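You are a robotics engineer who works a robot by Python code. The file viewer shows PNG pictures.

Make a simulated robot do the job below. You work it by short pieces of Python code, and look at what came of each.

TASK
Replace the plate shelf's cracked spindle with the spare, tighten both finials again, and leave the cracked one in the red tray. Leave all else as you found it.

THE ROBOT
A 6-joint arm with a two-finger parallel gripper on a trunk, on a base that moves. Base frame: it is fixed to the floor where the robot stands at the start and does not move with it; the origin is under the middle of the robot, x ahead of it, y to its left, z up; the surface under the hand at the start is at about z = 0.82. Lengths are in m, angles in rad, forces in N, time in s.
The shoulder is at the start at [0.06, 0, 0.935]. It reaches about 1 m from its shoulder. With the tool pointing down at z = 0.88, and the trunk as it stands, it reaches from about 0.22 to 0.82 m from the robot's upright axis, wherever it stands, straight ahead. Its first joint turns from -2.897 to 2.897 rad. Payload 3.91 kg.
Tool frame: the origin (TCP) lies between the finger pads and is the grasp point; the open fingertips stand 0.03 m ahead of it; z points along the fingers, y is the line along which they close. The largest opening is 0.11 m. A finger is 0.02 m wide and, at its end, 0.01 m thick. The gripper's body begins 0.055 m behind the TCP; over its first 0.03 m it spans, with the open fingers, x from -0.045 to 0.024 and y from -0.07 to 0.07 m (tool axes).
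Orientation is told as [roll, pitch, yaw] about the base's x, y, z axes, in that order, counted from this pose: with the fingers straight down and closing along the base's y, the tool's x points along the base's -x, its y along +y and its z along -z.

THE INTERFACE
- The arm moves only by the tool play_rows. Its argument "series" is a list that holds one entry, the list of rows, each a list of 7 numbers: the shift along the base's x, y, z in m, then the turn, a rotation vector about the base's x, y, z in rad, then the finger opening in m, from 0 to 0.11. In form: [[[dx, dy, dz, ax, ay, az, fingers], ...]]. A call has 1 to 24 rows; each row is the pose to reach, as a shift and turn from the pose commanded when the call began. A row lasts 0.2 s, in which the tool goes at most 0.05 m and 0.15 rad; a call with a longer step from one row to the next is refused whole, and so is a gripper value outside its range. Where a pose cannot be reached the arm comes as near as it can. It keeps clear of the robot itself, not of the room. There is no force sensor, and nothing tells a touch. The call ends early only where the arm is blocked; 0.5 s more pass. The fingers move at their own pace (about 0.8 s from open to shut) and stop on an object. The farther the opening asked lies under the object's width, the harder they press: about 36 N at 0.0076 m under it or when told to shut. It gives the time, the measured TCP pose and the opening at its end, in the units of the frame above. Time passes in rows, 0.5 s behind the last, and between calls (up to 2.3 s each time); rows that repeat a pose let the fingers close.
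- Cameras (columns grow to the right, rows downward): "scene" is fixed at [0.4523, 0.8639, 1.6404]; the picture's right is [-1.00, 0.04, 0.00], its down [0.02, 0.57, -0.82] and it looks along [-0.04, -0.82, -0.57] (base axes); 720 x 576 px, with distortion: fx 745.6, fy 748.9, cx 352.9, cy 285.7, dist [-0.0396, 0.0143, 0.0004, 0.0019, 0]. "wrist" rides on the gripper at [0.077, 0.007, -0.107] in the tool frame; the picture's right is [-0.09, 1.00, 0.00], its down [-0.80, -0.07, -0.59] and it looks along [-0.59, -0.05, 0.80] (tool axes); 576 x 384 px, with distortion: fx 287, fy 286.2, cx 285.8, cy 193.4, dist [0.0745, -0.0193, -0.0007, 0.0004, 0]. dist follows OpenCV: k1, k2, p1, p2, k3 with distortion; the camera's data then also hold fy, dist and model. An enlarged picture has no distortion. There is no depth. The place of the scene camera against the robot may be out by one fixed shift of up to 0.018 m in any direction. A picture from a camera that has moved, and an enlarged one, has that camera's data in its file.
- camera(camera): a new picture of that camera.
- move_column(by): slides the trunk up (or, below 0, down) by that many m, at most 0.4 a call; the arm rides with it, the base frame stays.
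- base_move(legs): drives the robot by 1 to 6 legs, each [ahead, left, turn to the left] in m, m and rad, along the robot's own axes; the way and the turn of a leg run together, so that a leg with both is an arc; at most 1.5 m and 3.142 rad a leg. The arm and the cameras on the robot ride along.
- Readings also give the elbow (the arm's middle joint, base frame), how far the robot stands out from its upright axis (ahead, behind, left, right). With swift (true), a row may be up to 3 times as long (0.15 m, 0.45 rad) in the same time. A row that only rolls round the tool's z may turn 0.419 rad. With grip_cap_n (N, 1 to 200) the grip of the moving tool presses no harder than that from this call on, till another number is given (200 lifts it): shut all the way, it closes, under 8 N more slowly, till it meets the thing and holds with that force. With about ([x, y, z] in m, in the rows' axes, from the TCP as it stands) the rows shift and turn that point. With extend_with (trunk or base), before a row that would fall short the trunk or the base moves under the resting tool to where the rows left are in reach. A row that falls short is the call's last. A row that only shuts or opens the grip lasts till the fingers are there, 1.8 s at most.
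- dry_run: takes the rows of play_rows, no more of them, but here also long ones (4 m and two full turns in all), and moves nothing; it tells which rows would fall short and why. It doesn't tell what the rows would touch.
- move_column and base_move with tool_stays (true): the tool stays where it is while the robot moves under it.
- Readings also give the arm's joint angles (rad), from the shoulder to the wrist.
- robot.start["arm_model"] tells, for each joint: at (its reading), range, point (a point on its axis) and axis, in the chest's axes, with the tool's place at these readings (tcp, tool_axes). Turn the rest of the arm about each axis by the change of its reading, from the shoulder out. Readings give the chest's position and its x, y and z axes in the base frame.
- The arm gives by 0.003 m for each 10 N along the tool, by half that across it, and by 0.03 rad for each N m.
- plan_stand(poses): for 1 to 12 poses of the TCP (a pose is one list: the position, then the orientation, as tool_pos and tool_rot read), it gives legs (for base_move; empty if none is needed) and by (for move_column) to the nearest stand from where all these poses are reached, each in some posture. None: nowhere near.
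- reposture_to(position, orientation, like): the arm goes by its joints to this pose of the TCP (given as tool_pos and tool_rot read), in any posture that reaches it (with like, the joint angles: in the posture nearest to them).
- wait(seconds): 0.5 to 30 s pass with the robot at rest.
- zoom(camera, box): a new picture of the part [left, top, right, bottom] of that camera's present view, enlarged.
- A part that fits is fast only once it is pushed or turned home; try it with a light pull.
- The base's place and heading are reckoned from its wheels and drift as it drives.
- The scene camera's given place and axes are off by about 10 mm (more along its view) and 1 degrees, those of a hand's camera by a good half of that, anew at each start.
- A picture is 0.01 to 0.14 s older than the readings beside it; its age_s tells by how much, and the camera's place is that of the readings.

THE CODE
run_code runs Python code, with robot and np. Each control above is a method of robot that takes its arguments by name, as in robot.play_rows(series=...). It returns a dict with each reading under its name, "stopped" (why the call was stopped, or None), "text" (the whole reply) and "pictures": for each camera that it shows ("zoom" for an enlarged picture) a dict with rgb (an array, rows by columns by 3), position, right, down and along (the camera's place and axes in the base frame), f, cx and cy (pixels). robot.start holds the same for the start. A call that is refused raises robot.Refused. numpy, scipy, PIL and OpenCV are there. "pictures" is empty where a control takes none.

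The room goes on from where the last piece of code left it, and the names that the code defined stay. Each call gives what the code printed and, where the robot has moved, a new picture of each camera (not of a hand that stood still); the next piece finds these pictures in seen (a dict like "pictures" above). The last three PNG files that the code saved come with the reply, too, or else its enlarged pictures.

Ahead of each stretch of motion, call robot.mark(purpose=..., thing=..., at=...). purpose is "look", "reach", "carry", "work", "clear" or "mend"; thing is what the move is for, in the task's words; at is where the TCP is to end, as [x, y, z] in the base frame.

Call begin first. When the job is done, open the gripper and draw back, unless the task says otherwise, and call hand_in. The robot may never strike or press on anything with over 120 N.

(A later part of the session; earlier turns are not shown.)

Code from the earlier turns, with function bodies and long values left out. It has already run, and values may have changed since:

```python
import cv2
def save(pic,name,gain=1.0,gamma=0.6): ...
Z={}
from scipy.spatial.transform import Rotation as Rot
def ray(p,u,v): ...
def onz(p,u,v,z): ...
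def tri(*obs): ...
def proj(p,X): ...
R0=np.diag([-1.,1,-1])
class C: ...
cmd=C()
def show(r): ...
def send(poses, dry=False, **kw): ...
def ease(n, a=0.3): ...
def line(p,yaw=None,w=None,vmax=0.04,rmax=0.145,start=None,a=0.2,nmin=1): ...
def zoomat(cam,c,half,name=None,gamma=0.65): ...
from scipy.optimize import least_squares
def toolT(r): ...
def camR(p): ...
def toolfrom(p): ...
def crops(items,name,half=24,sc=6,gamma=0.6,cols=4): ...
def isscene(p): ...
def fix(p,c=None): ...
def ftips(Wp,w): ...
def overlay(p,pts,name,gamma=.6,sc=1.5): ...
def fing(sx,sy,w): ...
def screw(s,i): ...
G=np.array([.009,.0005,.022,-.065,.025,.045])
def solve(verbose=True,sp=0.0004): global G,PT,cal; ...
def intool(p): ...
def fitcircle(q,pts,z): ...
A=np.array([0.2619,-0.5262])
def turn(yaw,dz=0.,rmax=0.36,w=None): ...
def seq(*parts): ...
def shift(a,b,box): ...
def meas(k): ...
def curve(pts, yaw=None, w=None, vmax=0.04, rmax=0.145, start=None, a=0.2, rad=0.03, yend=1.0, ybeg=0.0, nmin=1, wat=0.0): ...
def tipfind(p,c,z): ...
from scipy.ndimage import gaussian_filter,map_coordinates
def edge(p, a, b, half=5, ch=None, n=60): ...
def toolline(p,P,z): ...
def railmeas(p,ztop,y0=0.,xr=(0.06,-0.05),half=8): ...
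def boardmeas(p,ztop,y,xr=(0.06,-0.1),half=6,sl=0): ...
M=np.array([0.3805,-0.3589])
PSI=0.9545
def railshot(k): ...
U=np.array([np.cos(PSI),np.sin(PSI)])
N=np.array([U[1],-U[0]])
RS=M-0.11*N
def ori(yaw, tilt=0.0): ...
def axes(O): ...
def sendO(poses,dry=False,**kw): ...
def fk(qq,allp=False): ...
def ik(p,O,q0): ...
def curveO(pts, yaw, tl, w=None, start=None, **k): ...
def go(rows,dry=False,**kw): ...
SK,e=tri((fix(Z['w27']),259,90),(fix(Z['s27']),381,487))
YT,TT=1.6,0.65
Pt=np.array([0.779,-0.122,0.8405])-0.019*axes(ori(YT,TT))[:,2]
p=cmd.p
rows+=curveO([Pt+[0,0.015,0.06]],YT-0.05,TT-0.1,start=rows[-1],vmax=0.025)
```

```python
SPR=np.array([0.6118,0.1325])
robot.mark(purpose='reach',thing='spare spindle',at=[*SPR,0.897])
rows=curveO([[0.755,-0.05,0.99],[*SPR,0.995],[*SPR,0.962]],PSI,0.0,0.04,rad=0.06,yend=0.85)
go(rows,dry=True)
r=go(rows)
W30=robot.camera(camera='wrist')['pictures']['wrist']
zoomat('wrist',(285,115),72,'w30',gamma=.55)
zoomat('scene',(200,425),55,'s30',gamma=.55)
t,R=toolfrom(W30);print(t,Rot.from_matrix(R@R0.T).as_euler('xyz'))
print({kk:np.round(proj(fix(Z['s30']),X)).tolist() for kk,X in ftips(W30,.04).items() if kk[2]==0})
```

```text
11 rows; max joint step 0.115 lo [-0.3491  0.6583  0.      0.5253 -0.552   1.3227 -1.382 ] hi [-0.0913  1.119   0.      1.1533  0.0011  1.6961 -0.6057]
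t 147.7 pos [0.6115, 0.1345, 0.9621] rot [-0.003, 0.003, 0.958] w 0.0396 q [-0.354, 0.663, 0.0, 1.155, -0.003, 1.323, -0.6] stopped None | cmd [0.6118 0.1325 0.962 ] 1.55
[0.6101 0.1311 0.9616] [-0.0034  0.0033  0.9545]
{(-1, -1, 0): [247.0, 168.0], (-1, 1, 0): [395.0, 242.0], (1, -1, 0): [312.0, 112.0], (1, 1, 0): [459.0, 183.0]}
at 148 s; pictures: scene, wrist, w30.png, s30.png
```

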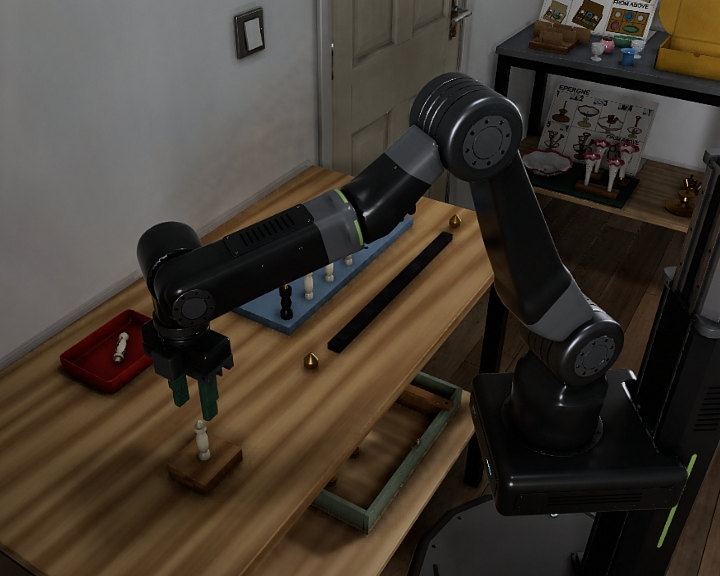

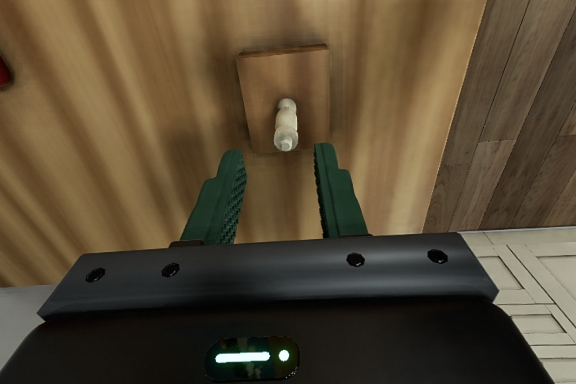

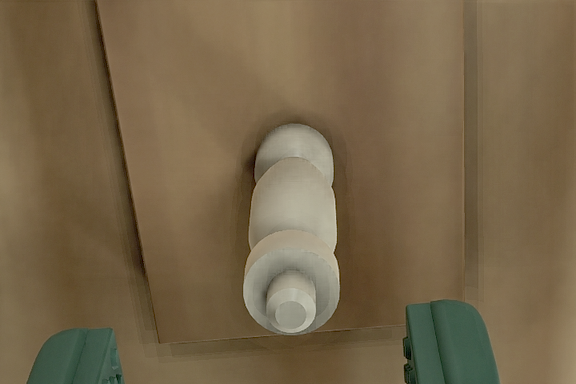

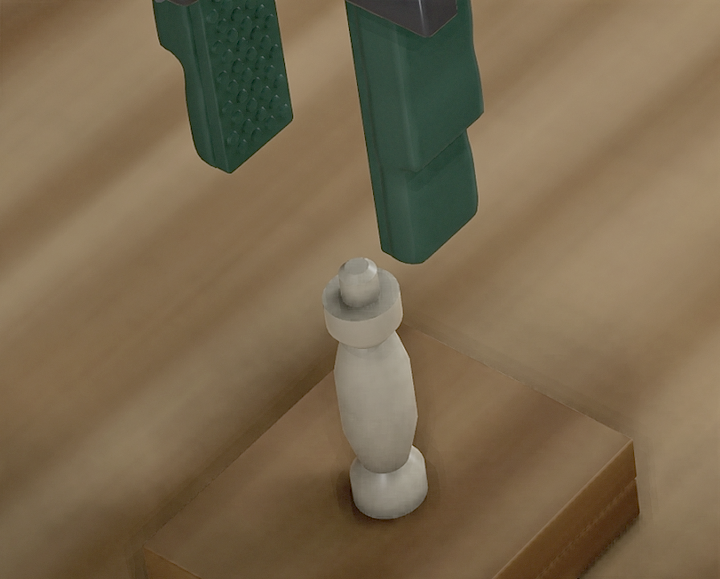

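```python
def localscene(ps,Wp,obs):
    # shift the scene camera across its view so that tool-fixed points match; return it in the tool frame
    t,R=toolfrom(Wp);q=fix(ps)
    def mk(x):
        q2=dict(q);q2['position']=q['position']+x[0]*q['right']+x[1]*q['down'];return q2
    s=least_squares(lambda x:np.ravel([proj(mk(x),t+R@fn(G))-[u,v] for fn,u,v in obs]),[0,0],x_scale=.001)
    print('scene shift',s.x,'res px',np.round(s.fun,1));q=mk(s.x)
    q['position']=R.T@(q['position']-t)
    for k in('right','down','along'): q[k]=R.T@q[k]
    return q
ob=[(fing(-1,-1,.04),230,174),(fing(1,-1,.04),294,119),(fing(-1,1,.04),382,250)]
qs=localscene(Z['s30'],W30,ob);qw=intool(Z['w30'])
X,e=tri((qs,357,266),(qw,291,315));print('top in tool',X,e)
X2,e=tri((qs,640-5,440),(qw,155,342)) ;
t,R=toolfrom(W30)
for zz in (0.048,0.052,0.056): 
    print(zz,onz(qw,291,315,zz),fitcircle(qw,[(244,290),(252,268),(290,251),(325,263),(339,290),(330,317),(292,335),(255,320)],zz+0.0085),fitcircle(qw,[(255,165),(265,138),(295,124),(323,136),(334,160)],zz+0.067))
print('block corner',tri((qs,634,441),(intool(W30),328,44)),tri((qs,146,547),(qw,158,343)))
```

```text
scene shift [ 0.0032 -0.0016] res px [-0.3 -0.4 -1.   0.   1.3  0.3]
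top in tool [-0.0015  0.0036  0.0505] [0.0001, 0.0001]
0.048 [-0.0002  0.0037  0.048 ] (array([-0.0008,  0.0036]), np.float64(0.007711432725476161), np.float64(0.00017114456476426294)) (array([-0.0011,  0.0038]), np.float64(0.008072421996040633), np.float64(8.57447402696776e-05))
0.052 [-0.0023  0.0034  0.052 ] (array([-0.0028,  0.0034]), np.float64(0.0078912533331425), np.float64(0.00017513543400089586)) (array([-0.0026,  0.0037]), np.float64(0.00821278989461731), np.float64(8.723571893892203e-05))
0.056 [-0.0044  0.0032  0.056 ] (array([-0.0048,  0.0032]), np.float64(0.008071073940808325), np.float64(0.0001791263032371402)) (array([-0.0041,  0.0035]), np.float64(0.008353157793193969), np.float64(8.872669760823758e-05))
block corner (array([0.0406, 0.0372, 0.1216]), [0.0007, 0.0007]) (array([-0.0414, -0.0308,  0.1183]), [0.0005, 0.0005])
at 148 s; pictures: none, as the robot has not moved
```

```python
SPR=SPR+0.0016*U-0.0035*N
r=go(curveO([[*SPR,0.945],[*SPR,0.898]],PSI,0.0,0.034,rad=0.01,vmax=0.022))
W31=robot.camera(camera='wrist')['pictures']['wrist']
zoomat('wrist',(285,165),90,'w31',gamma=.55)
zoomat('scene',(200,425),55,'s31',gamma=.55)
q=intool(Z['w31'])
print(proj(q,[0,0,-0.0135]),proj(q,[0.008,0,0.054]))
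```

```text
t 148.9 pos [0.6099, 0.1365, 0.8977] rot [-0.003, 0.004, 0.958] w 0.0337 q [-0.36, 0.73, 0.0, 1.239, -0.003, 1.175, -0.595] stopped None | cmd [0.6099 0.1358 0.898 ] 0.954
[261.7544 333.4956] [268.4066  81.2347]
at 149 s; pictures: scene, wrist, w31.png, s31.png
```

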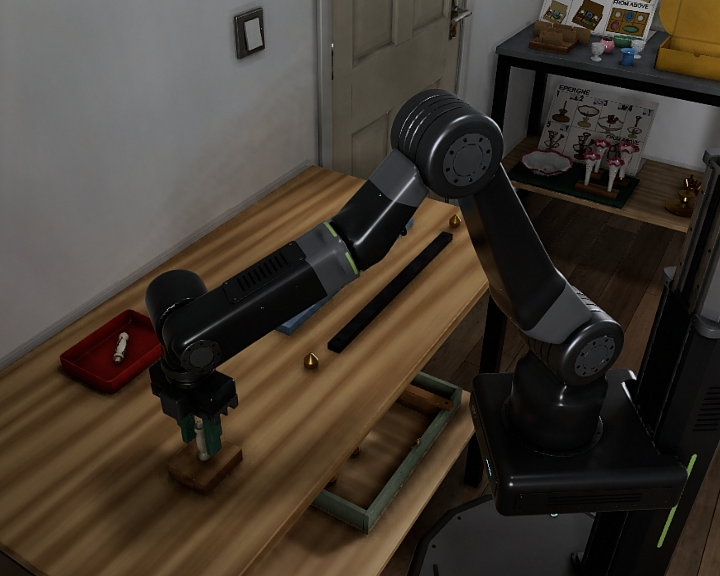

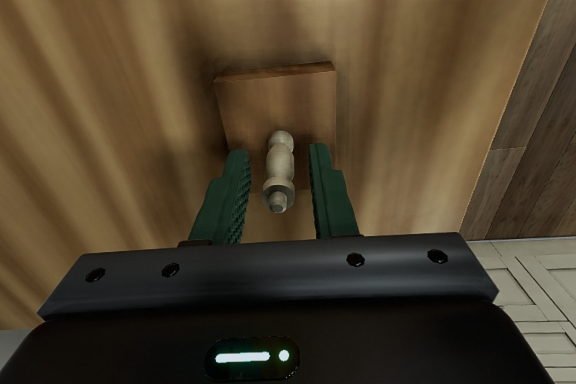

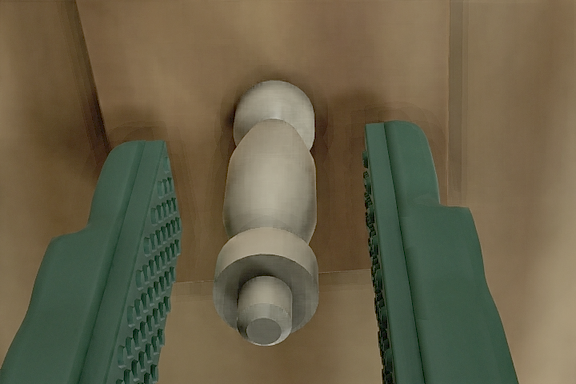

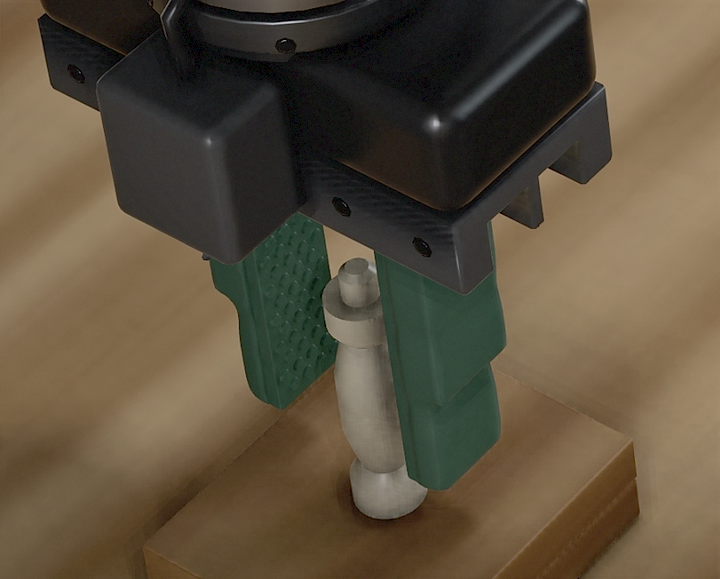

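```python
SKxy=np.array([0.3416,-0.4150])
robot.mark(purpose='carry',thing='spare spindle',at=[*SKxy,0.894])
p=cmd.p.copy()
rows=[(p,PSI,0.,0.0)]*3
rows+=curveO([p+[0,0,0.022]],PSI,0.,start=rows[-1],vmax=0.007)
r=go(rows,grip_cap_n=30)
W32=robot.camera(camera='wrist')['pictures']['wrist']
zoomat('wrist',(285,165),90,'w32',gamma=.55)
zoomat('scene',(200,425),55,'s32',gamma=.55)
```

```text
t 151.2 pos [0.6094, 0.1358, 0.9184] rot [0.005, 0.0, 0.957] w 0.0148 q [-0.356, 0.703, 0.0, 1.215, 0.003, 1.225, -0.6] stopped None | cmd [0.6099 0.1358 0.92  ] 0.954
at 151 s; pictures: scene, wrist, w32.png, s32.png
```

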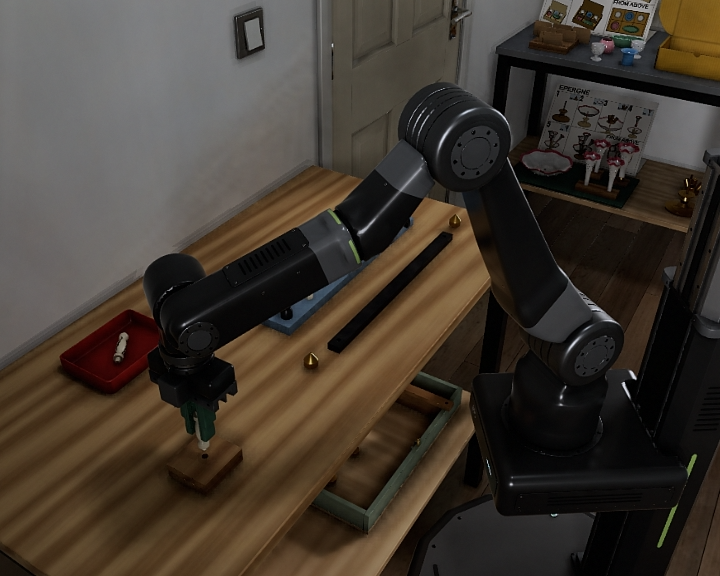

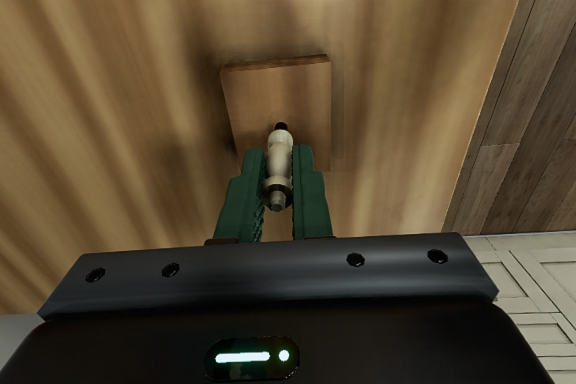

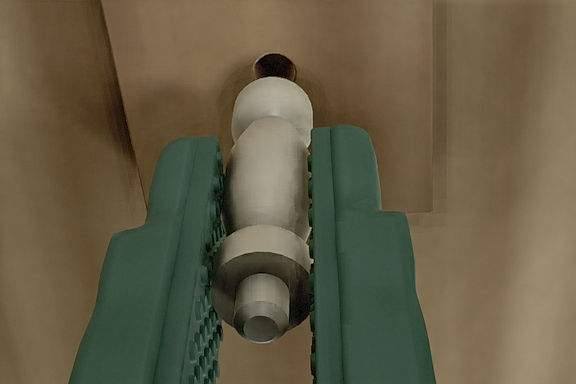

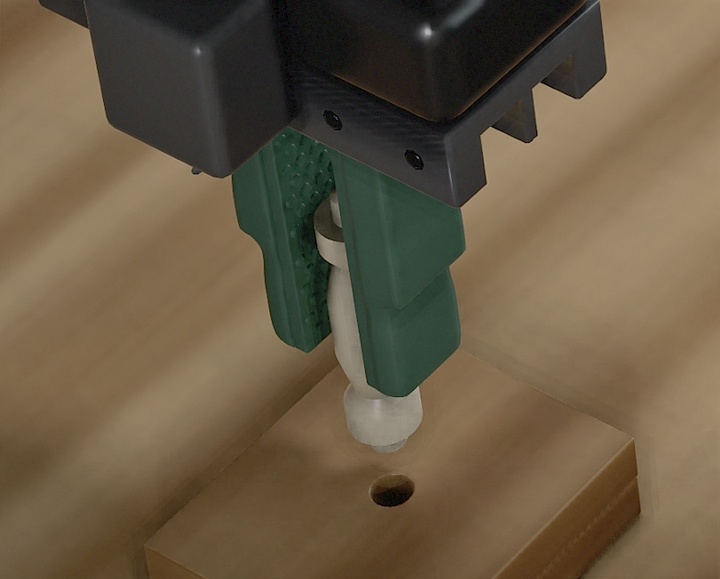

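```python
tgt=SKxy+0.001*U
p=cmd.p.copy()
rows=curveO([[p[0],p[1],1.015],[*tgt,1.015],[*tgt,0.916]],PSI,0.,rad=0.06,vmax=0.045)
r=go(rows)
def spshot(k):
    Wp=robot.camera(camera='wrist')['pictures']['wrist'];Z['W'+k]=Wp
    zoomat('wrist',(282,135),48,'w'+k,gamma=.55)
    zoomat('scene',(365,230),30,'s'+k,gamma=.55)
    t,R=toolfrom(Wp);print(t,Rot.from_matrix(R@R0.T).as_euler('xyz'))
spshot('33')
```

```text
t 156.6 pos [0.3414, -0.4148, 0.9162] rot [0.004, -0.001, 0.956] w 0.0148 q [0.843, 0.579, 0.0, 1.44, -0.002, 1.124, -1.798] stopped None | cmd [ 0.3422 -0.4142  0.916 ] 0.955
[ 0.3414 -0.4165  0.9165] [0.0022 0.0017 0.9573]
at 157 s; pictures: scene, wrist, w33.png, s33.png
```

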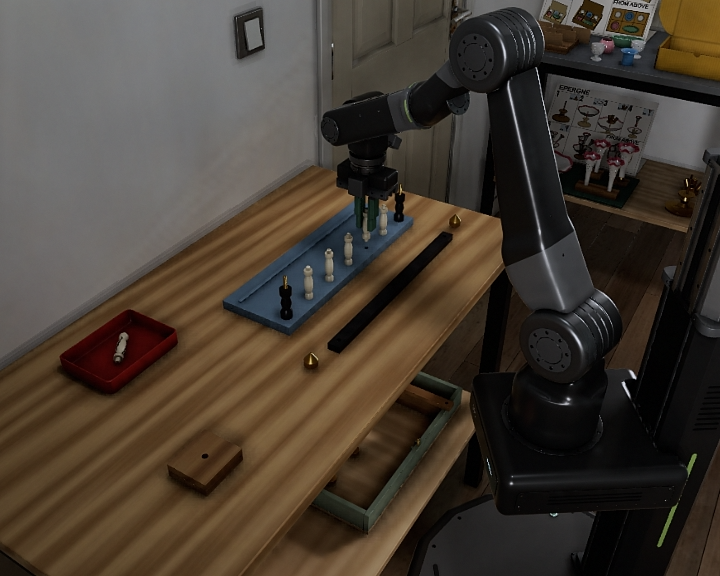

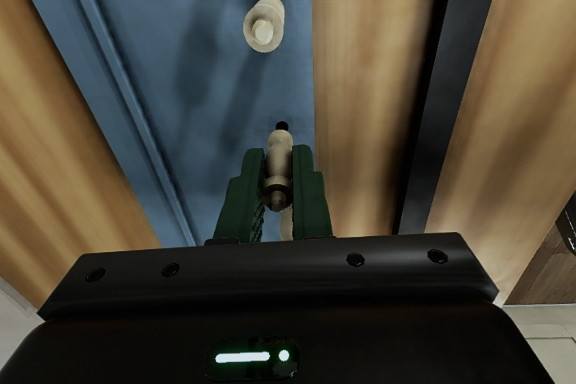

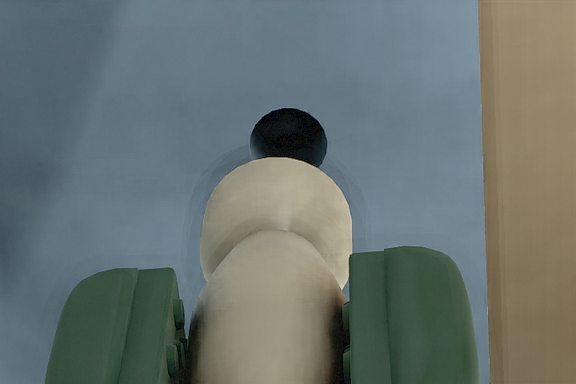

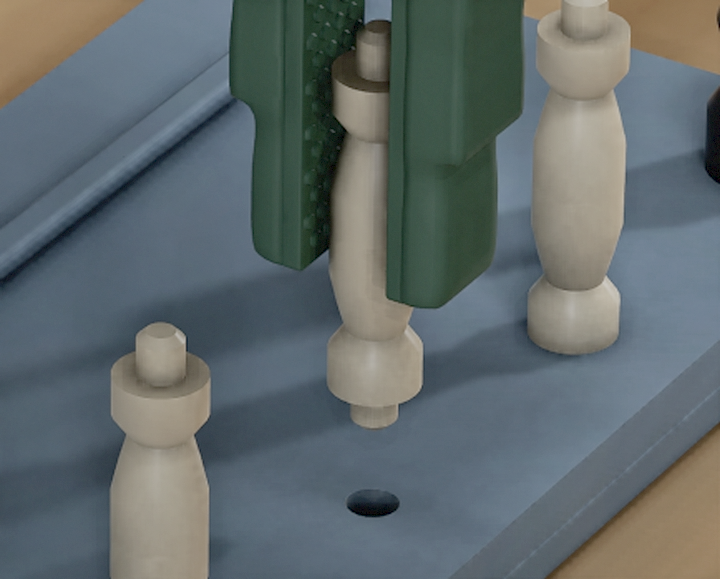

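```python
def arcfit(q,p,c0,r0,z,angs,half=5,ch=None):
    # refine a horizontal circle from edge points; q is the camera (any frame with z normal to the circle)
    im=p['rgb'].astype(float);g=gaussian_filter(im.mean(2) if ch is None else im@np.array(ch,float),0.8)
    c=np.array(c0,float);r=r0
    for it in range(3):
        pc=proj(q,[*c,z]);pts=[]
        for a in angs:
            e=proj(q,[c[0]+r*np.cos(a),c[1]+r*np.sin(a),z]);nn=(e-pc)/np.linalg.norm(e-pc);s=np.arange(-half,half+.01,.25)
            xy=e+s[:,None]*nn;v=map_coordinates(g,[xy[:,1],xy[:,0]],order=1,mode='nearest');dv=np.abs(np.gradient(v));i=dv.argmax()
            w=np.clip(dv-0.5*dv[i],0,None)*(np.abs(s-s[i])<2.1);pts.append(e+nn*(w@s)/w.sum())
        c,r,err=fitcircle(q,pts,z)
    return c,round(float(r),5),round(float(err),5)
q=intool(Z['w33'])
h0=fitcircle(q,[(250,142),(258,120),(288,108),(318,122),(327,145)],0.0762);print(h0)
hole=arcfit(q,Z['w33'],h0[0],h0[1],0.0762,np.linspace(-1.7,1.7,25));print('hole',hole)
f0=fitcircle(q,[(204,218),(222,180),(250,160),(278,157),(310,165),(338,188),(351,218)],0.054);print(f0)
foot=arcfit(q,Z['w33'],f0[0],f0[1],0.054,np.linspace(-1.3,1.3,25));print('foot',foot)
print('top',onz(intool(Z['w32']),262,328,-0.0135))
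qs=fix(Z['s33'])
hs=arcfit(qs,Z['s33'],onz(qs,373,503,0.84)[:2],0.0044,0.84,np.linspace(0,6.28,30));print('scene hole',hs)
for zz in (0.861,0.862,0.863):
    print(zz,arcfit(qs,Z['s33'],onz(qs,375,380,zz)[:2],0.008,zz,np.r_[np.linspace(0.1,0.9,8),np.linspace(2.2,3.0,8)],ch=[1,0,-1]))
```

```text
(array([0.0003, 0.0008]), np.float64(0.004565225569959232), np.float64(7.902165037992816e-05))
hole (array([0.0003, 0.0008]), 0.00455, 9e-05)
(array([0.001 , 0.0001]), np.float64(0.007923873897544), np.float64(0.00014167626105921795))
foot (array([0.0009, 0.0001]), 0.00797, 4e-05)
top [ 0.001   0.0001 -0.0135]
scene hole (array([ 0.3418, -0.4136]), 0.00454, 0.00017)
0.861 (array([ 0.3415, -0.4181]), 0.00794, 4e-05)
0.862 (array([ 0.3417, -0.4164]), 0.00793, 4e-05)
0.863 (array([ 0.3418, -0.4147]), 0.00792, 4e-05)
at 157 s; pictures: none, as the robot has not moved
```

```python
tgt=cmd.p[:2]+np.array([-0.0001,0.0011])
robot.mark(purpose='work',thing='spare spindle',at=[*tgt,0.893])
r=go(curveO([[*tgt,0.908],[*tgt,0.8995]],PSI,0.,rad=0.003,vmax=0.005))
spshot('34')
```

```text
t 157.9 pos [0.3412, -0.4132, 0.9001] rot [0.004, -0.001, 0.956] w 0.0148 q [0.841, 0.597, 0.0, 1.464, -0.002, 1.082, -1.798] stopped None | cmd [ 0.3421 -0.4131  0.8995] 0.955
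[ 0.3412 -0.4152  0.9006] [0.0023 0.001  0.9564]
at 158 s; pictures: scene, wrist, w34.png, s34.png
```

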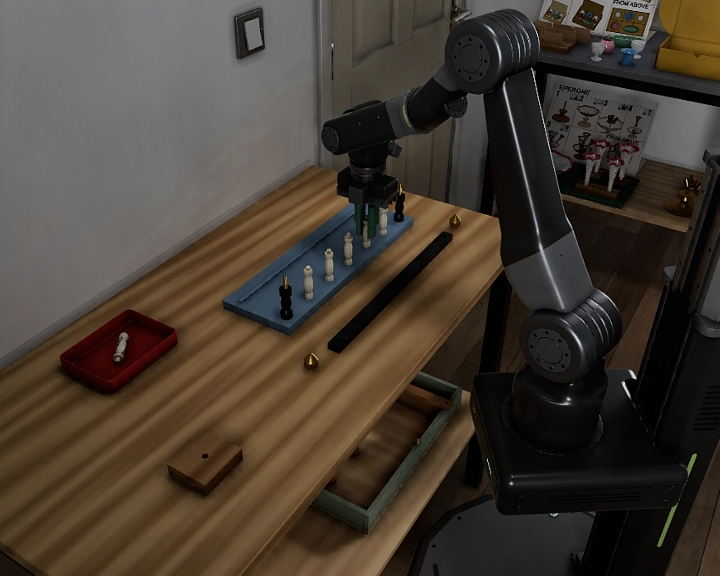

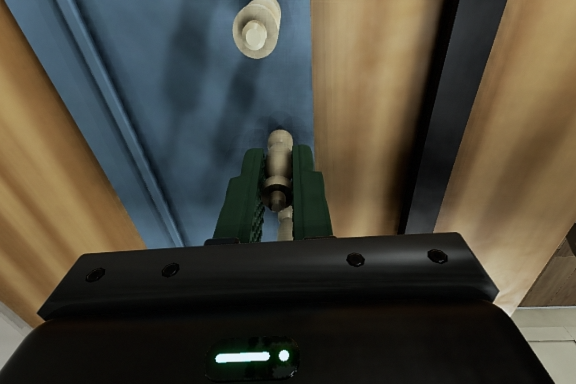

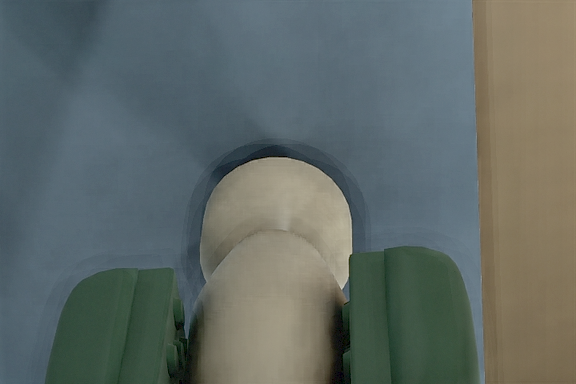

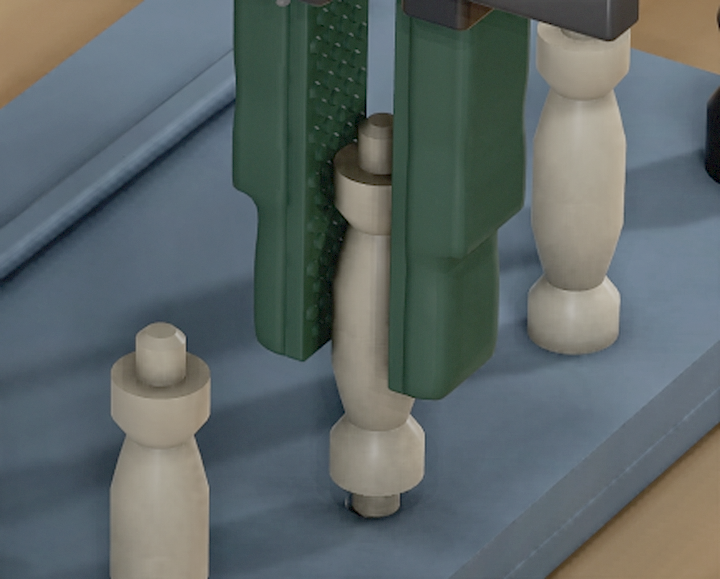

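```python
tgt=tgt+np.array([0.0004,0])
r=go(curveO([[*tgt,0.8918]],PSI,0.,vmax=0.003))
spshot('35')
qs=fix(Z['s35'])
print(arcfit(qs,Z['s35'],onz(qs,374,503,0.84)[:2],0.008,0.84,np.r_[np.linspace(0.1,0.9,8),np.linspace(2.2,3.0,8)],ch=[1,0,-1]))
```

```text
t 158.8 pos [0.3412, -0.4128, 0.8936] rot [0.004, 0.0, 0.956] w 0.0148 q [0.84, 0.607, 0.0, 1.471, -0.002, 1.065, -1.796] stopped None | cmd [ 0.3425 -0.4131  0.8918] 0.955
[ 0.3424 -0.4142  0.8934] [0.0007 0.0004 0.958 ]
(array([ 0.3418, -0.4129]), 0.00794, 5e-05)
at 159 s; pictures: scene, wrist, w35.png, s35.png
```

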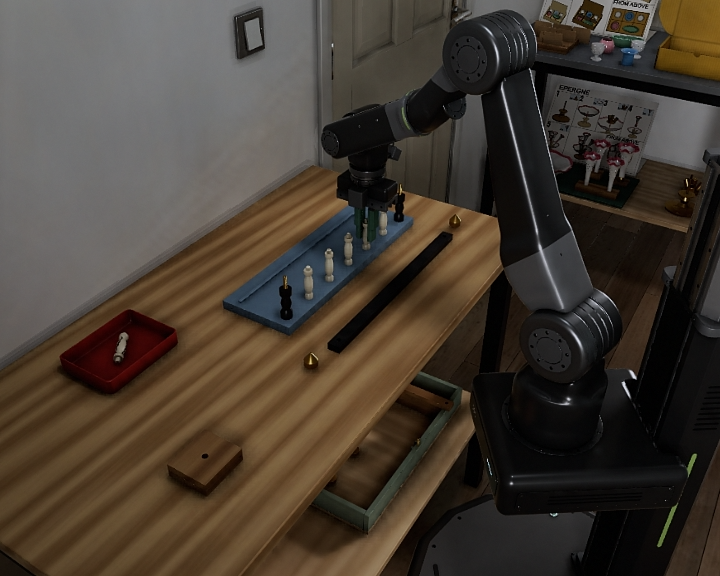

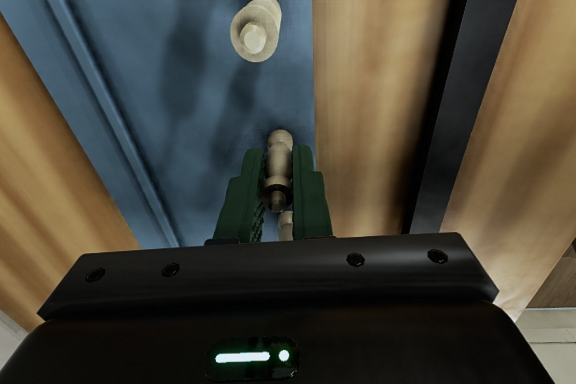

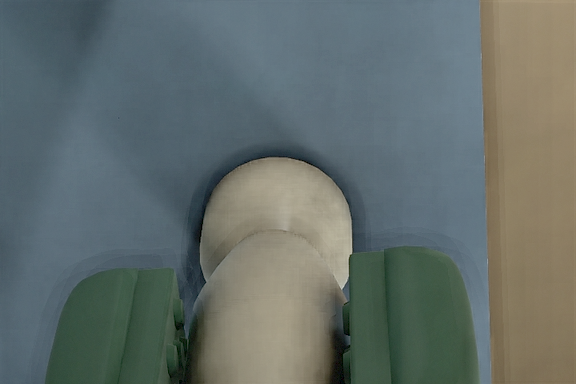

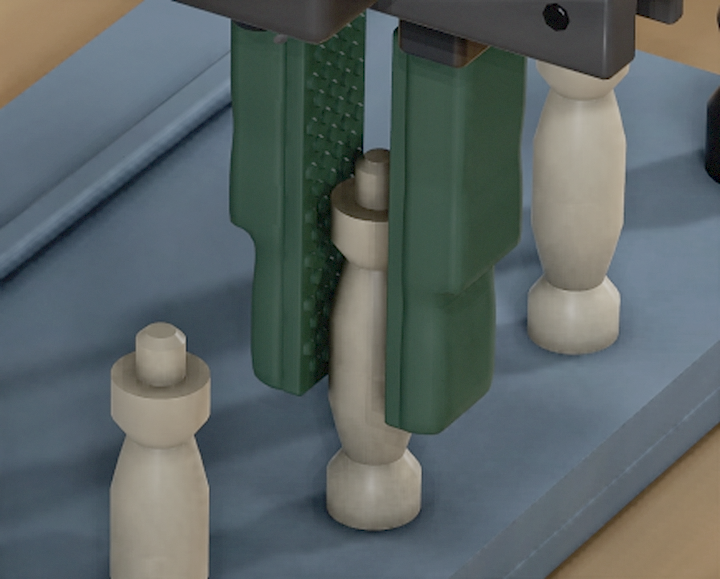

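```python
robot.mark(purpose='clear',thing='spare spindle',at=[*tgt,0.95])
p=cmd.p.copy()
rows=[(p+[0,0,0.001],PSI,0.,0.025),(p+[0,0,0.0015],PSI,0.,0.04)]
rows+=curveO([[*tgt,0.945]],PSI,0.,start=rows[-1],vmax=0.025)
r=go(rows)
zoomat('scene',(365,230),30,'s36',gamma=.55)
robot.mark(purpose='reach',thing='top rail',at=[*RS,0.8525])
r=go(curveO([[*tgt,0.975],[*RS,0.96],[*RS,0.8527]],PSI,0.,0.04,rad=0.05,vmax=0.035))
W37=robot.camera(camera='wrist')['pictures']['wrist']
zoomat('wrist',(288,125),180,'w37',gamma=.5)
zoomat('scene',(380,270),120,'s37',gamma=.55)
t,R=toolfrom(W37);print(t,Rot.from_matrix(R@R0.T).as_euler('xyz'))
print(railmeas(Z['w37'],t[2]-0.8325,xr=(0.065,-0.02)))
print('gripper',shift(Z['s24'],Z['s37'],(330,130,510,240)),'endB',shift(Z['s24'],Z['s37'],(190,470,270,550)),'endA',shift(Z['s24'],Z['s37'],(530,165,590,220)))
```

```text
t 160.6 pos [0.3429, -0.4139, 0.9437] rot [0.006, 0.0, 0.956] w 0.0399 q [0.84, 0.543, 0.0, 1.407, -0.003, 1.194, -1.794] stopped None | cmd [ 0.3425 -0.4131  0.945 ] 0.955
t 162.7 pos [0.2897, -0.2946, 0.8523] rot [0.006, 0.0, 0.956] w 0.0399 q [0.73, 0.452, 0.0, 1.885, -0.003, 0.806, -1.684] stopped None | cmd [ 0.2907 -0.2953  0.8527] 0.955
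[ 0.2898 -0.2972  0.853 ] [0.0039 0.0007 0.957 ]
[[-0.0103 -0.0136  0.0004 -0.0202  0.0649]
 [ 0.0027  0.0108  0.0001 -0.02    0.065 ]]
gripper [0.2  2.08 1.  ] endB [ 0.01 -0.11  1.  ] endA [0.08 0.01 1.  ]
at 163 s; pictures: scene, wrist, s36.png, w37.png, s37.png
```

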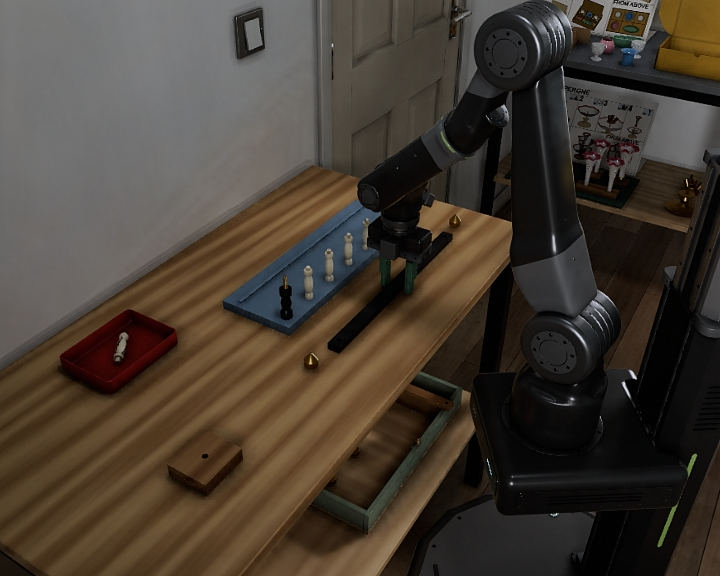

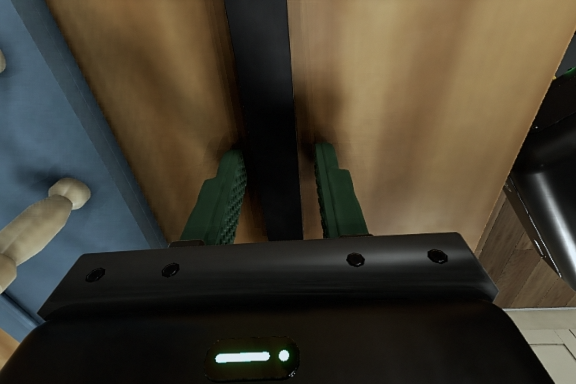

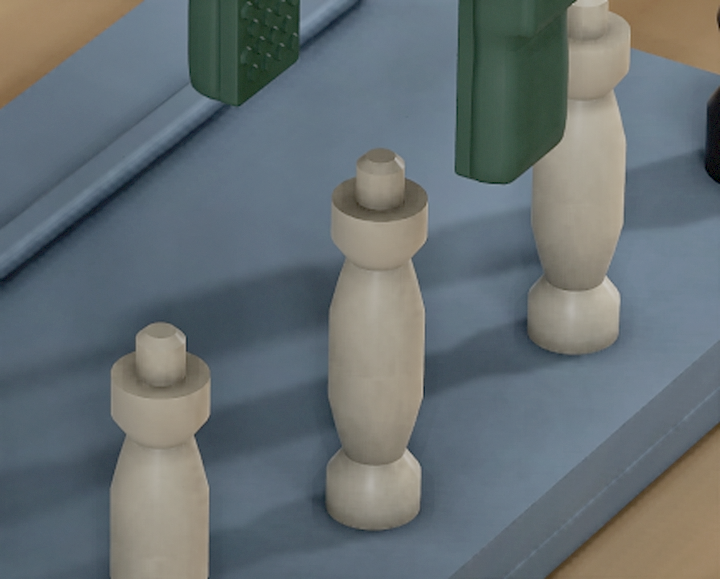

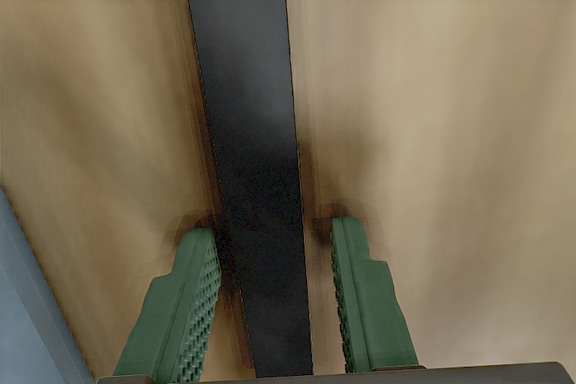

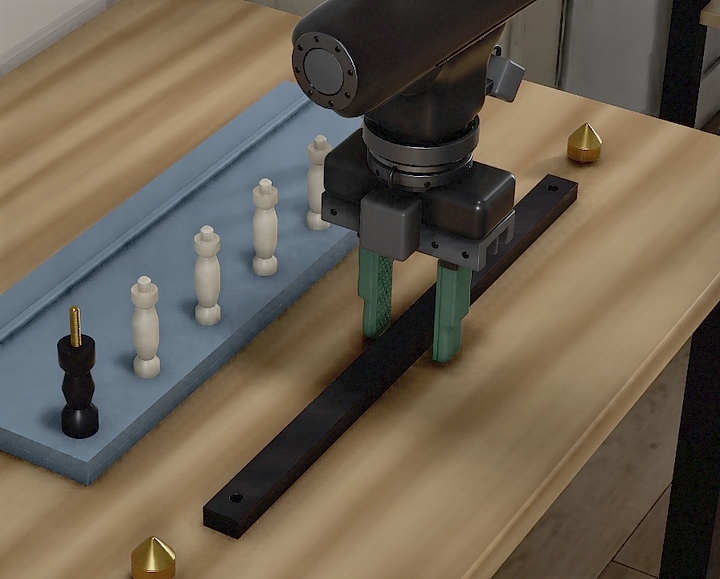

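```python
robot.mark(purpose='carry',thing='top rail',at=[*M,0.9325])
p=np.array([*(RS+0.0008*N),0.8527])
rows=[(p,PSI,0.,0.0)]*3
rows+=curveO([p+[0,0,0.012]],PSI,0.,start=rows[-1],vmax=0.008)
rows+=curveO([[*RS,0.985],[*M,0.985],[*M,0.9615]],PSI,0.,start=rows[-1],rad=0.05,vmax=0.03)
r=go(rows,grip_cap_n=200)
def railshot(k):
    Wp=robot.camera(camera='wrist')['pictures']['wrist']; Z['W'+k]=Wp
    zoomat('wrist',(288,125),180,'w'+k,gamma=.5)
    zoomat('scene',(402,190),30,'s'+k+'A',gamma=.5)
    zoomat('scene',(287,285),30,'s'+k+'B',gamma=.5)
    t,R=toolfrom(Wp);print(t,Rot.from_matrix(R@R0.T).as_euler('xyz'))
    print(railmeas(Z['w'+k],0.02,xr=(0.065,0.02)));print(boardmeas(Z['w'+k],t[2]-0.84,0.023,xr=(0.065,-0.01)))
    return t
t=railshot('38')
```

```text
t 166.6 pos [0.38, -0.3586, 0.9607] rot [0.005, 0.003, 0.958] w 0.0237 q [0.705, 0.485, 0.0, 1.443, -0.002, 1.218, -1.66] stopped None | cmd [ 0.3805 -0.3589  0.9615] 0.955
[ 0.3812 -0.3599  0.9612] [0.005  0.0021 0.9569]
[[-0.0004 -0.0122  0.      0.02    0.065 ]
 [ 0.001   0.0119  0.      0.02    0.065 ]]
[-0.0002  0.022   0.     -0.01    0.0651]
at 167 s; pictures: scene, wrist, w38.png, s38A.png, s38B.png
```

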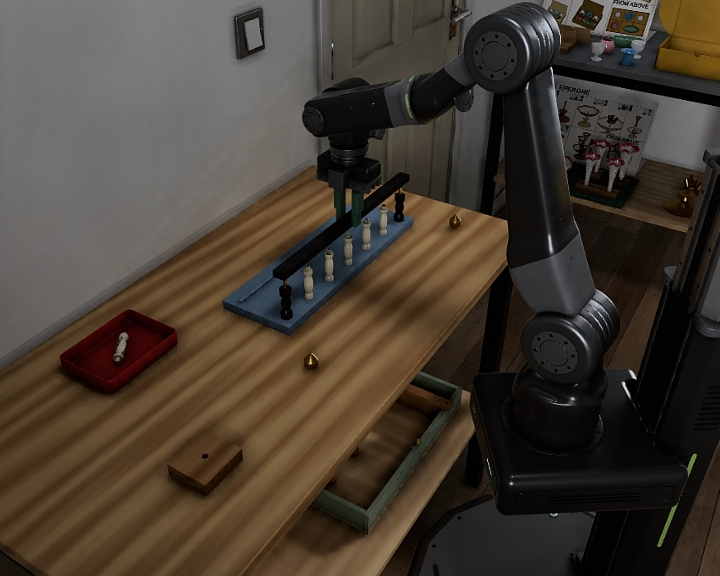

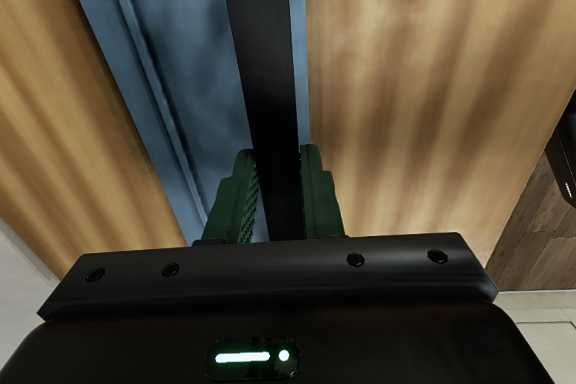

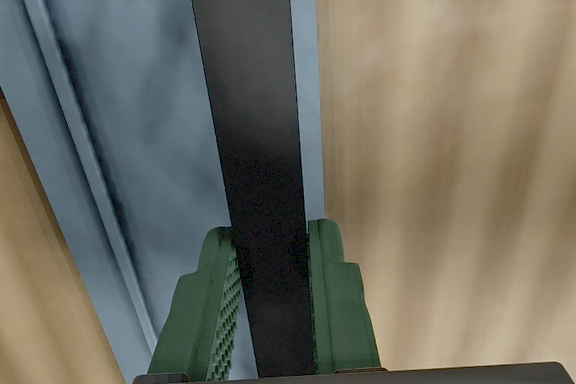

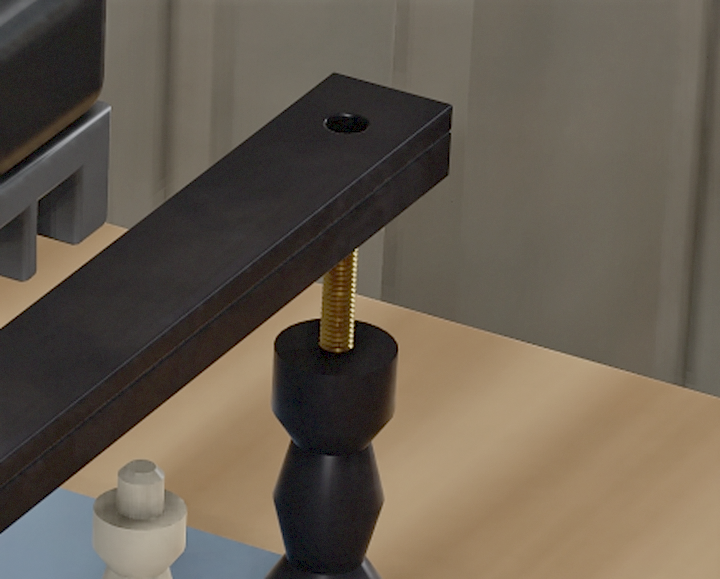

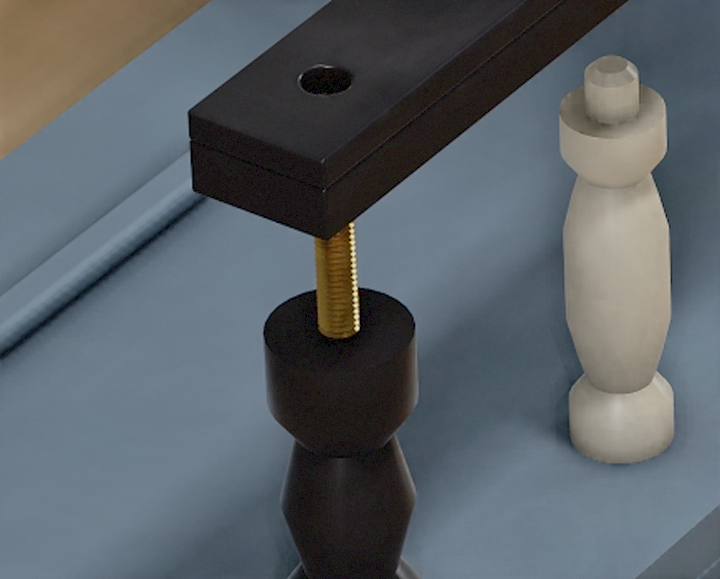

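```python
def pixshift(ref,new,box,guess):
    l,t,rr,bb=box;gx,gy=guess;m=12
    f=lambda p:cv2.GaussianBlur((cv2.cvtColor(p['rgb'],cv2.COLOR_RGB2GRAY).astype(np.float32)/255)**.5,(0,0),1)
    ga,gb=f(ref),f(new)
    mm=cv2.matchTemplate(gb[t+gy-m:bb+gy+m,l+gx-m:rr+gx+m],ga[t:bb,l:rr],cv2.TM_CCOEFF_NORMED)
    _,mx,_,(x,y)=cv2.minMaxLoc(mm);sub=lambda a,b,c:0.5*(a-c)/(a-2*b+c)
    return np.array([x+sub(*mm[y,x-1:x+2])-m+gx,y+sub(*mm[y-1:y+2,x])-m+gy]),mx
def endoff(k,gA,gB,dzs):
    out={}
    for e,c,g,box in(('A',(443,197),gA,(420,180,460,232)),('B',(199,222),gB,(180,200,230,262))):
        ref=Z['s21'+e];new=Z['s'+k+e];d,mx=pixshift(ref,new,box,(g[0]-c[0],g[1]-c[1]))
        X0=onz(fix(ref),*c,0.9125)
        for dz in dzs:
            X=onz(fix(new),*(np.array(c)+d),0.9125+dz);dd=(X-X0)[:2]
            print(e,np.round(np.array(c)+d,1),round(mx,2),'dz',dz,'u,n mm',np.round([dd@U*1e3,dd@N*1e3],2))
endoff('38',(452,105),(188,111),(0.0275,0.028,0.0285,0.029,0.0295))
print('first grip');endoff('22',(440,256),(196,281),(0,));endoff('23',(444,207),(194,227),(0.009,0.0095))
print('board still',shift(Z['s22B'],Z['s38B'],(560,370,690,470)),shift(Z['s22A'],Z['s38A'],(260,450,400,550)))
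print(railmeas(Z['w22'],0.02,xr=(0.065,0.02)))
for k,zs in(('21a',(0.124,0.125,0.126)),('22',(0.092,0.093)),('38',(0.1205,0.1215,0.1225))):
    for zz in zs: print(k,zz,boardmeas(Z['w'+k],zz,0.023,xr=(0.065,-0.01))[:2],boardmeas(Z['w'+k],zz,-0.127,xr=(0.0,-0.1),half=8)[:3])
```

```text
A [451.6 105. ] 0.99 dz 0.0275 u,n mm [-3.51  1.69]
A [451.6 105. ] 0.99 dz 0.028 u,n mm [-2.59  1.23]
A [451.6 105. ] 0.99 dz 0.0285 u,n mm [-1.66  0.76]
A [451.6 105. ] 0.99 dz 0.029 u,n mm [-0.74  0.29]
A [451.6 105. ] 0.99 dz 0.0295 u,n mm [ 0.18 -0.17]
B [188.1 111.5] 1.0 dz 0.0275 u,n mm [-1.75  1.38]
B [188.1 111.5] 1.0 dz 0.028 u,n mm [-1.15  0.9 ]
B [188.1 111.5] 1.0 dz 0.0285 u,n mm [-0.55  0.42]
B [188.1 111.5] 1.0 dz 0.029 u,n mm [ 0.05 -0.06]
B [188.1 111.5] 1.0 dz 0.0295 u,n mm [ 0.65 -0.55]
first grip
A [439.9 255.9] 1.0 dz 0 u,n mm [0.04 0.6 ]
B [195.9 280.3] 1.0 dz 0 u,n mm [-0.01  0.57]
A [444.2 207.3] 0.99 dz 0.009 u,n mm [-0.99  0.79]
A [444.2 207.3] 0.99 dz 0.0095 u,n mm [-0.09  0.34]
B [194.5 226.7] 0.88 dz 0.009 u,n mm [-0.42  0.51]
B [194.5 226.7] 0.88 dz 0.0095 u,n mm [0.16 0.04]
board still [-0.02 -0.06  1.  ] [-0.05 -0.07  0.98]
[[ 0.0013 -0.012   0.      0.02    0.065 ]
 [ 0.0032  0.0118  0.      0.02    0.065 ]]
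21a 0.124 [0.001  0.0227] [ 0.0025 -0.1262  0.    ]
21a 0.125 [0.0011 0.0227] [ 0.0026 -0.1267  0.    ]
21a 0.126 [0.001  0.0228] [ 0.0024 -0.1273  0.    ]
22 0.092 [0.0017 0.0232] [ 0.0021 -0.1259  0.    ]
22 0.093 [0.0016 0.0232] [ 0.002  -0.1266  0.    ]
38 0.1205 [-0.0002  0.022 ] [ 0.0019 -0.1274  0.    ]
38 0.1215 [-0.0002  0.0221] [ 0.0017 -0.128   0.    ]
38 0.1225 [-0.0002  0.0221] [ 0.0017 -0.1286  0.    ]
at 167 s; pictures: none, as the robot has not moved
```

```python
robot.mark(purpose='work',thing='top rail',at=[*M,0.931])
r=go(curveO([[*M,0.9415]],PSI,0.,vmax=0.004))
t=railshot('39')
zoomat('scene',(345,240),75,'s39M',gamma=.5)
```

```text
t 168.2 pos [0.3809, -0.3591, 0.9422] rot [0.005, 0.003, 0.958] w 0.0237 q [0.705, 0.508, 0.0, 1.468, -0.002, 1.169, -1.662] stopped None | cmd [ 0.3805 -0.3589  0.9415] 0.955
[ 0.3803 -0.3604  0.9424] [ 0.0075 -0.0001  0.9557]
[[-0.0002 -0.0122  0.      0.02    0.065 ]
 [ 0.0009  0.0119  0.      0.02    0.065 ]]
[ 0.0002  0.0226  0.     -0.01    0.065 ]
at 168 s; pictures: scene, wrist, s39A.png, s39B.png, s39M.png
```

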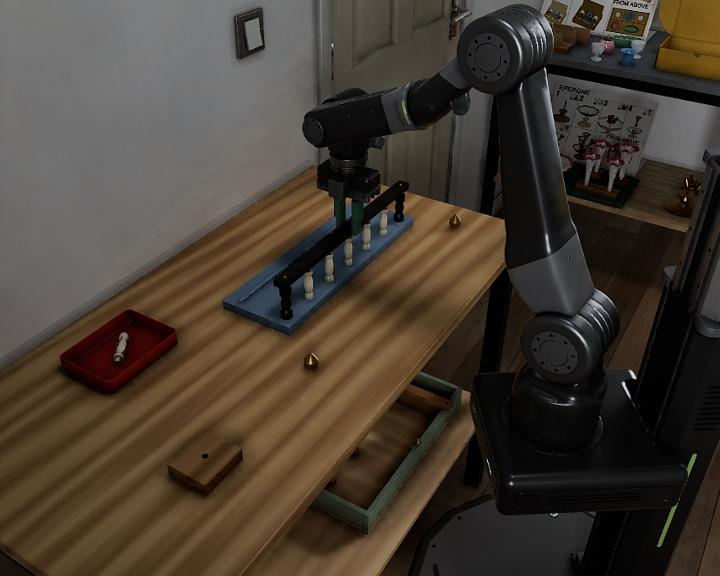

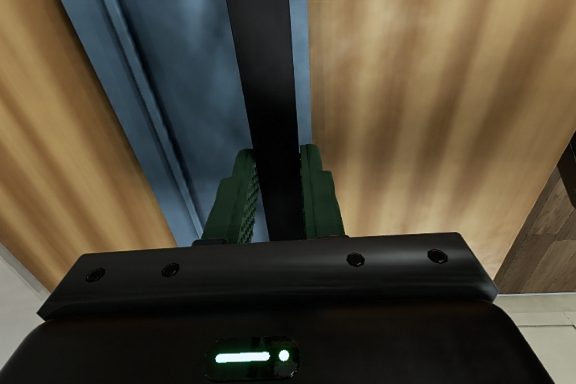

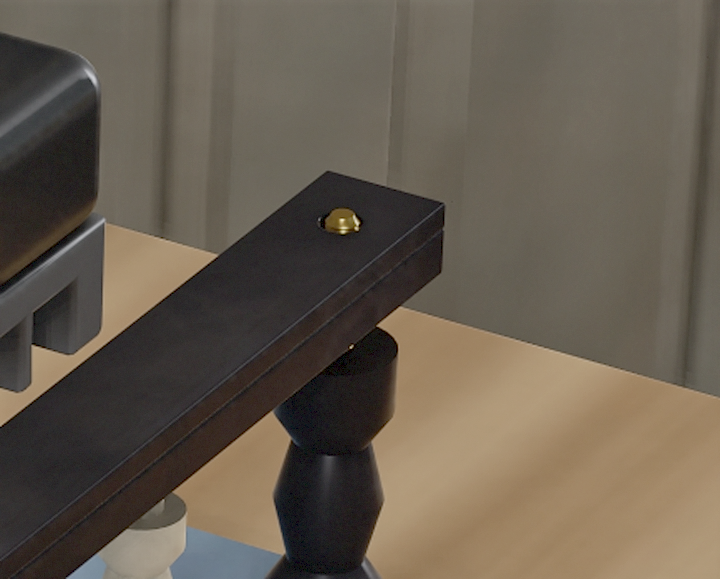

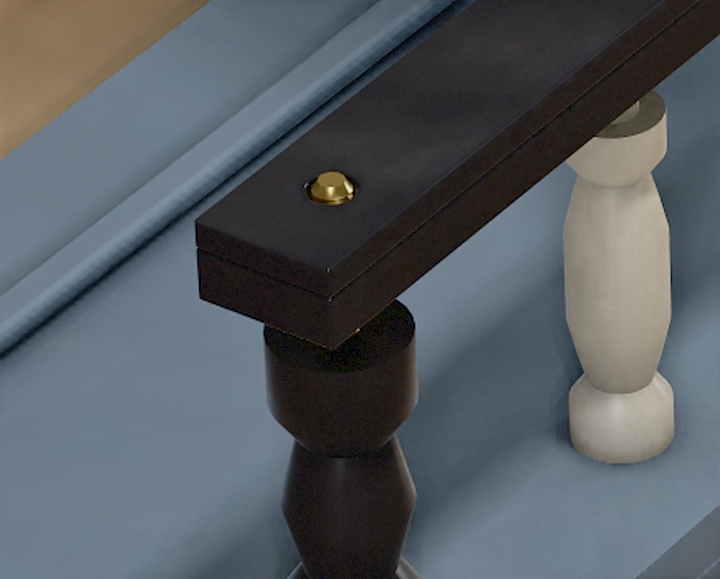

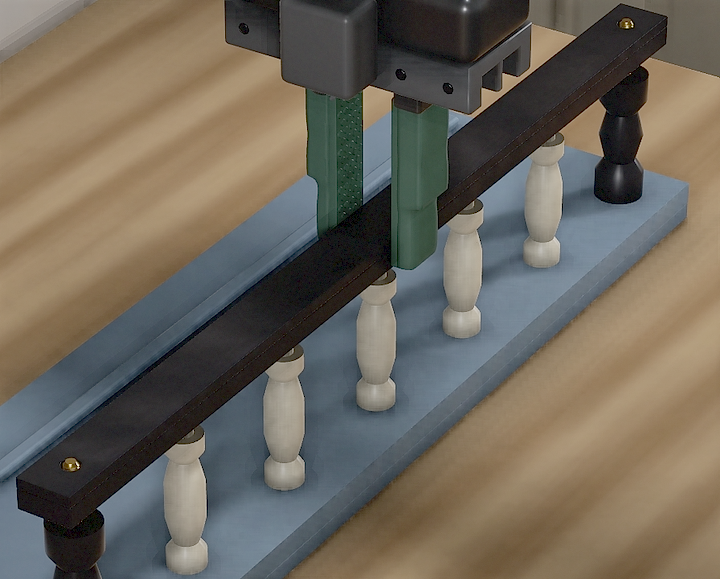

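```python
r=go(curveO([[*M,0.9305]],PSI,0.,vmax=0.003))
t=railshot('40')
zoomat('scene',(345,240),75,'s40M',gamma=.5)
endoff('40',(441,256),(197,281),(0,0.0005))
```

```text
t 169.6 pos [0.3817, -0.3588, 0.9319] rot [0.005, 0.003, 0.958] w 0.0237 q [0.703, 0.522, 0.0, 1.48, -0.003, 1.141, -1.658] stopped None | cmd [ 0.3805 -0.3589  0.9305] 0.955
[ 0.3812 -0.3603  0.9313] [0.0048 0.0022 0.954 ]
[[-0.0003 -0.0122  0.      0.02    0.065 ]
 [ 0.0008  0.0119  0.      0.02    0.065 ]]
[-0.0003  0.023   0.     -0.01    0.065 ]
A [437.9 257.5] 1.0 dz 0 u,n mm [0.79 0.6 ]
A [437.9 257.5] 1.0 dz 0.0005 u,n mm [1.68 0.15]
B [192.4 283.2] 1.0 dz 0 u,n mm [0.84 0.54]
B [192.4 283.2] 1.0 dz 0.0005 u,n mm [1.42 0.08]
at 170 s; pictures: scene, wrist, s40A.png, s40B.png, s40M.png
```

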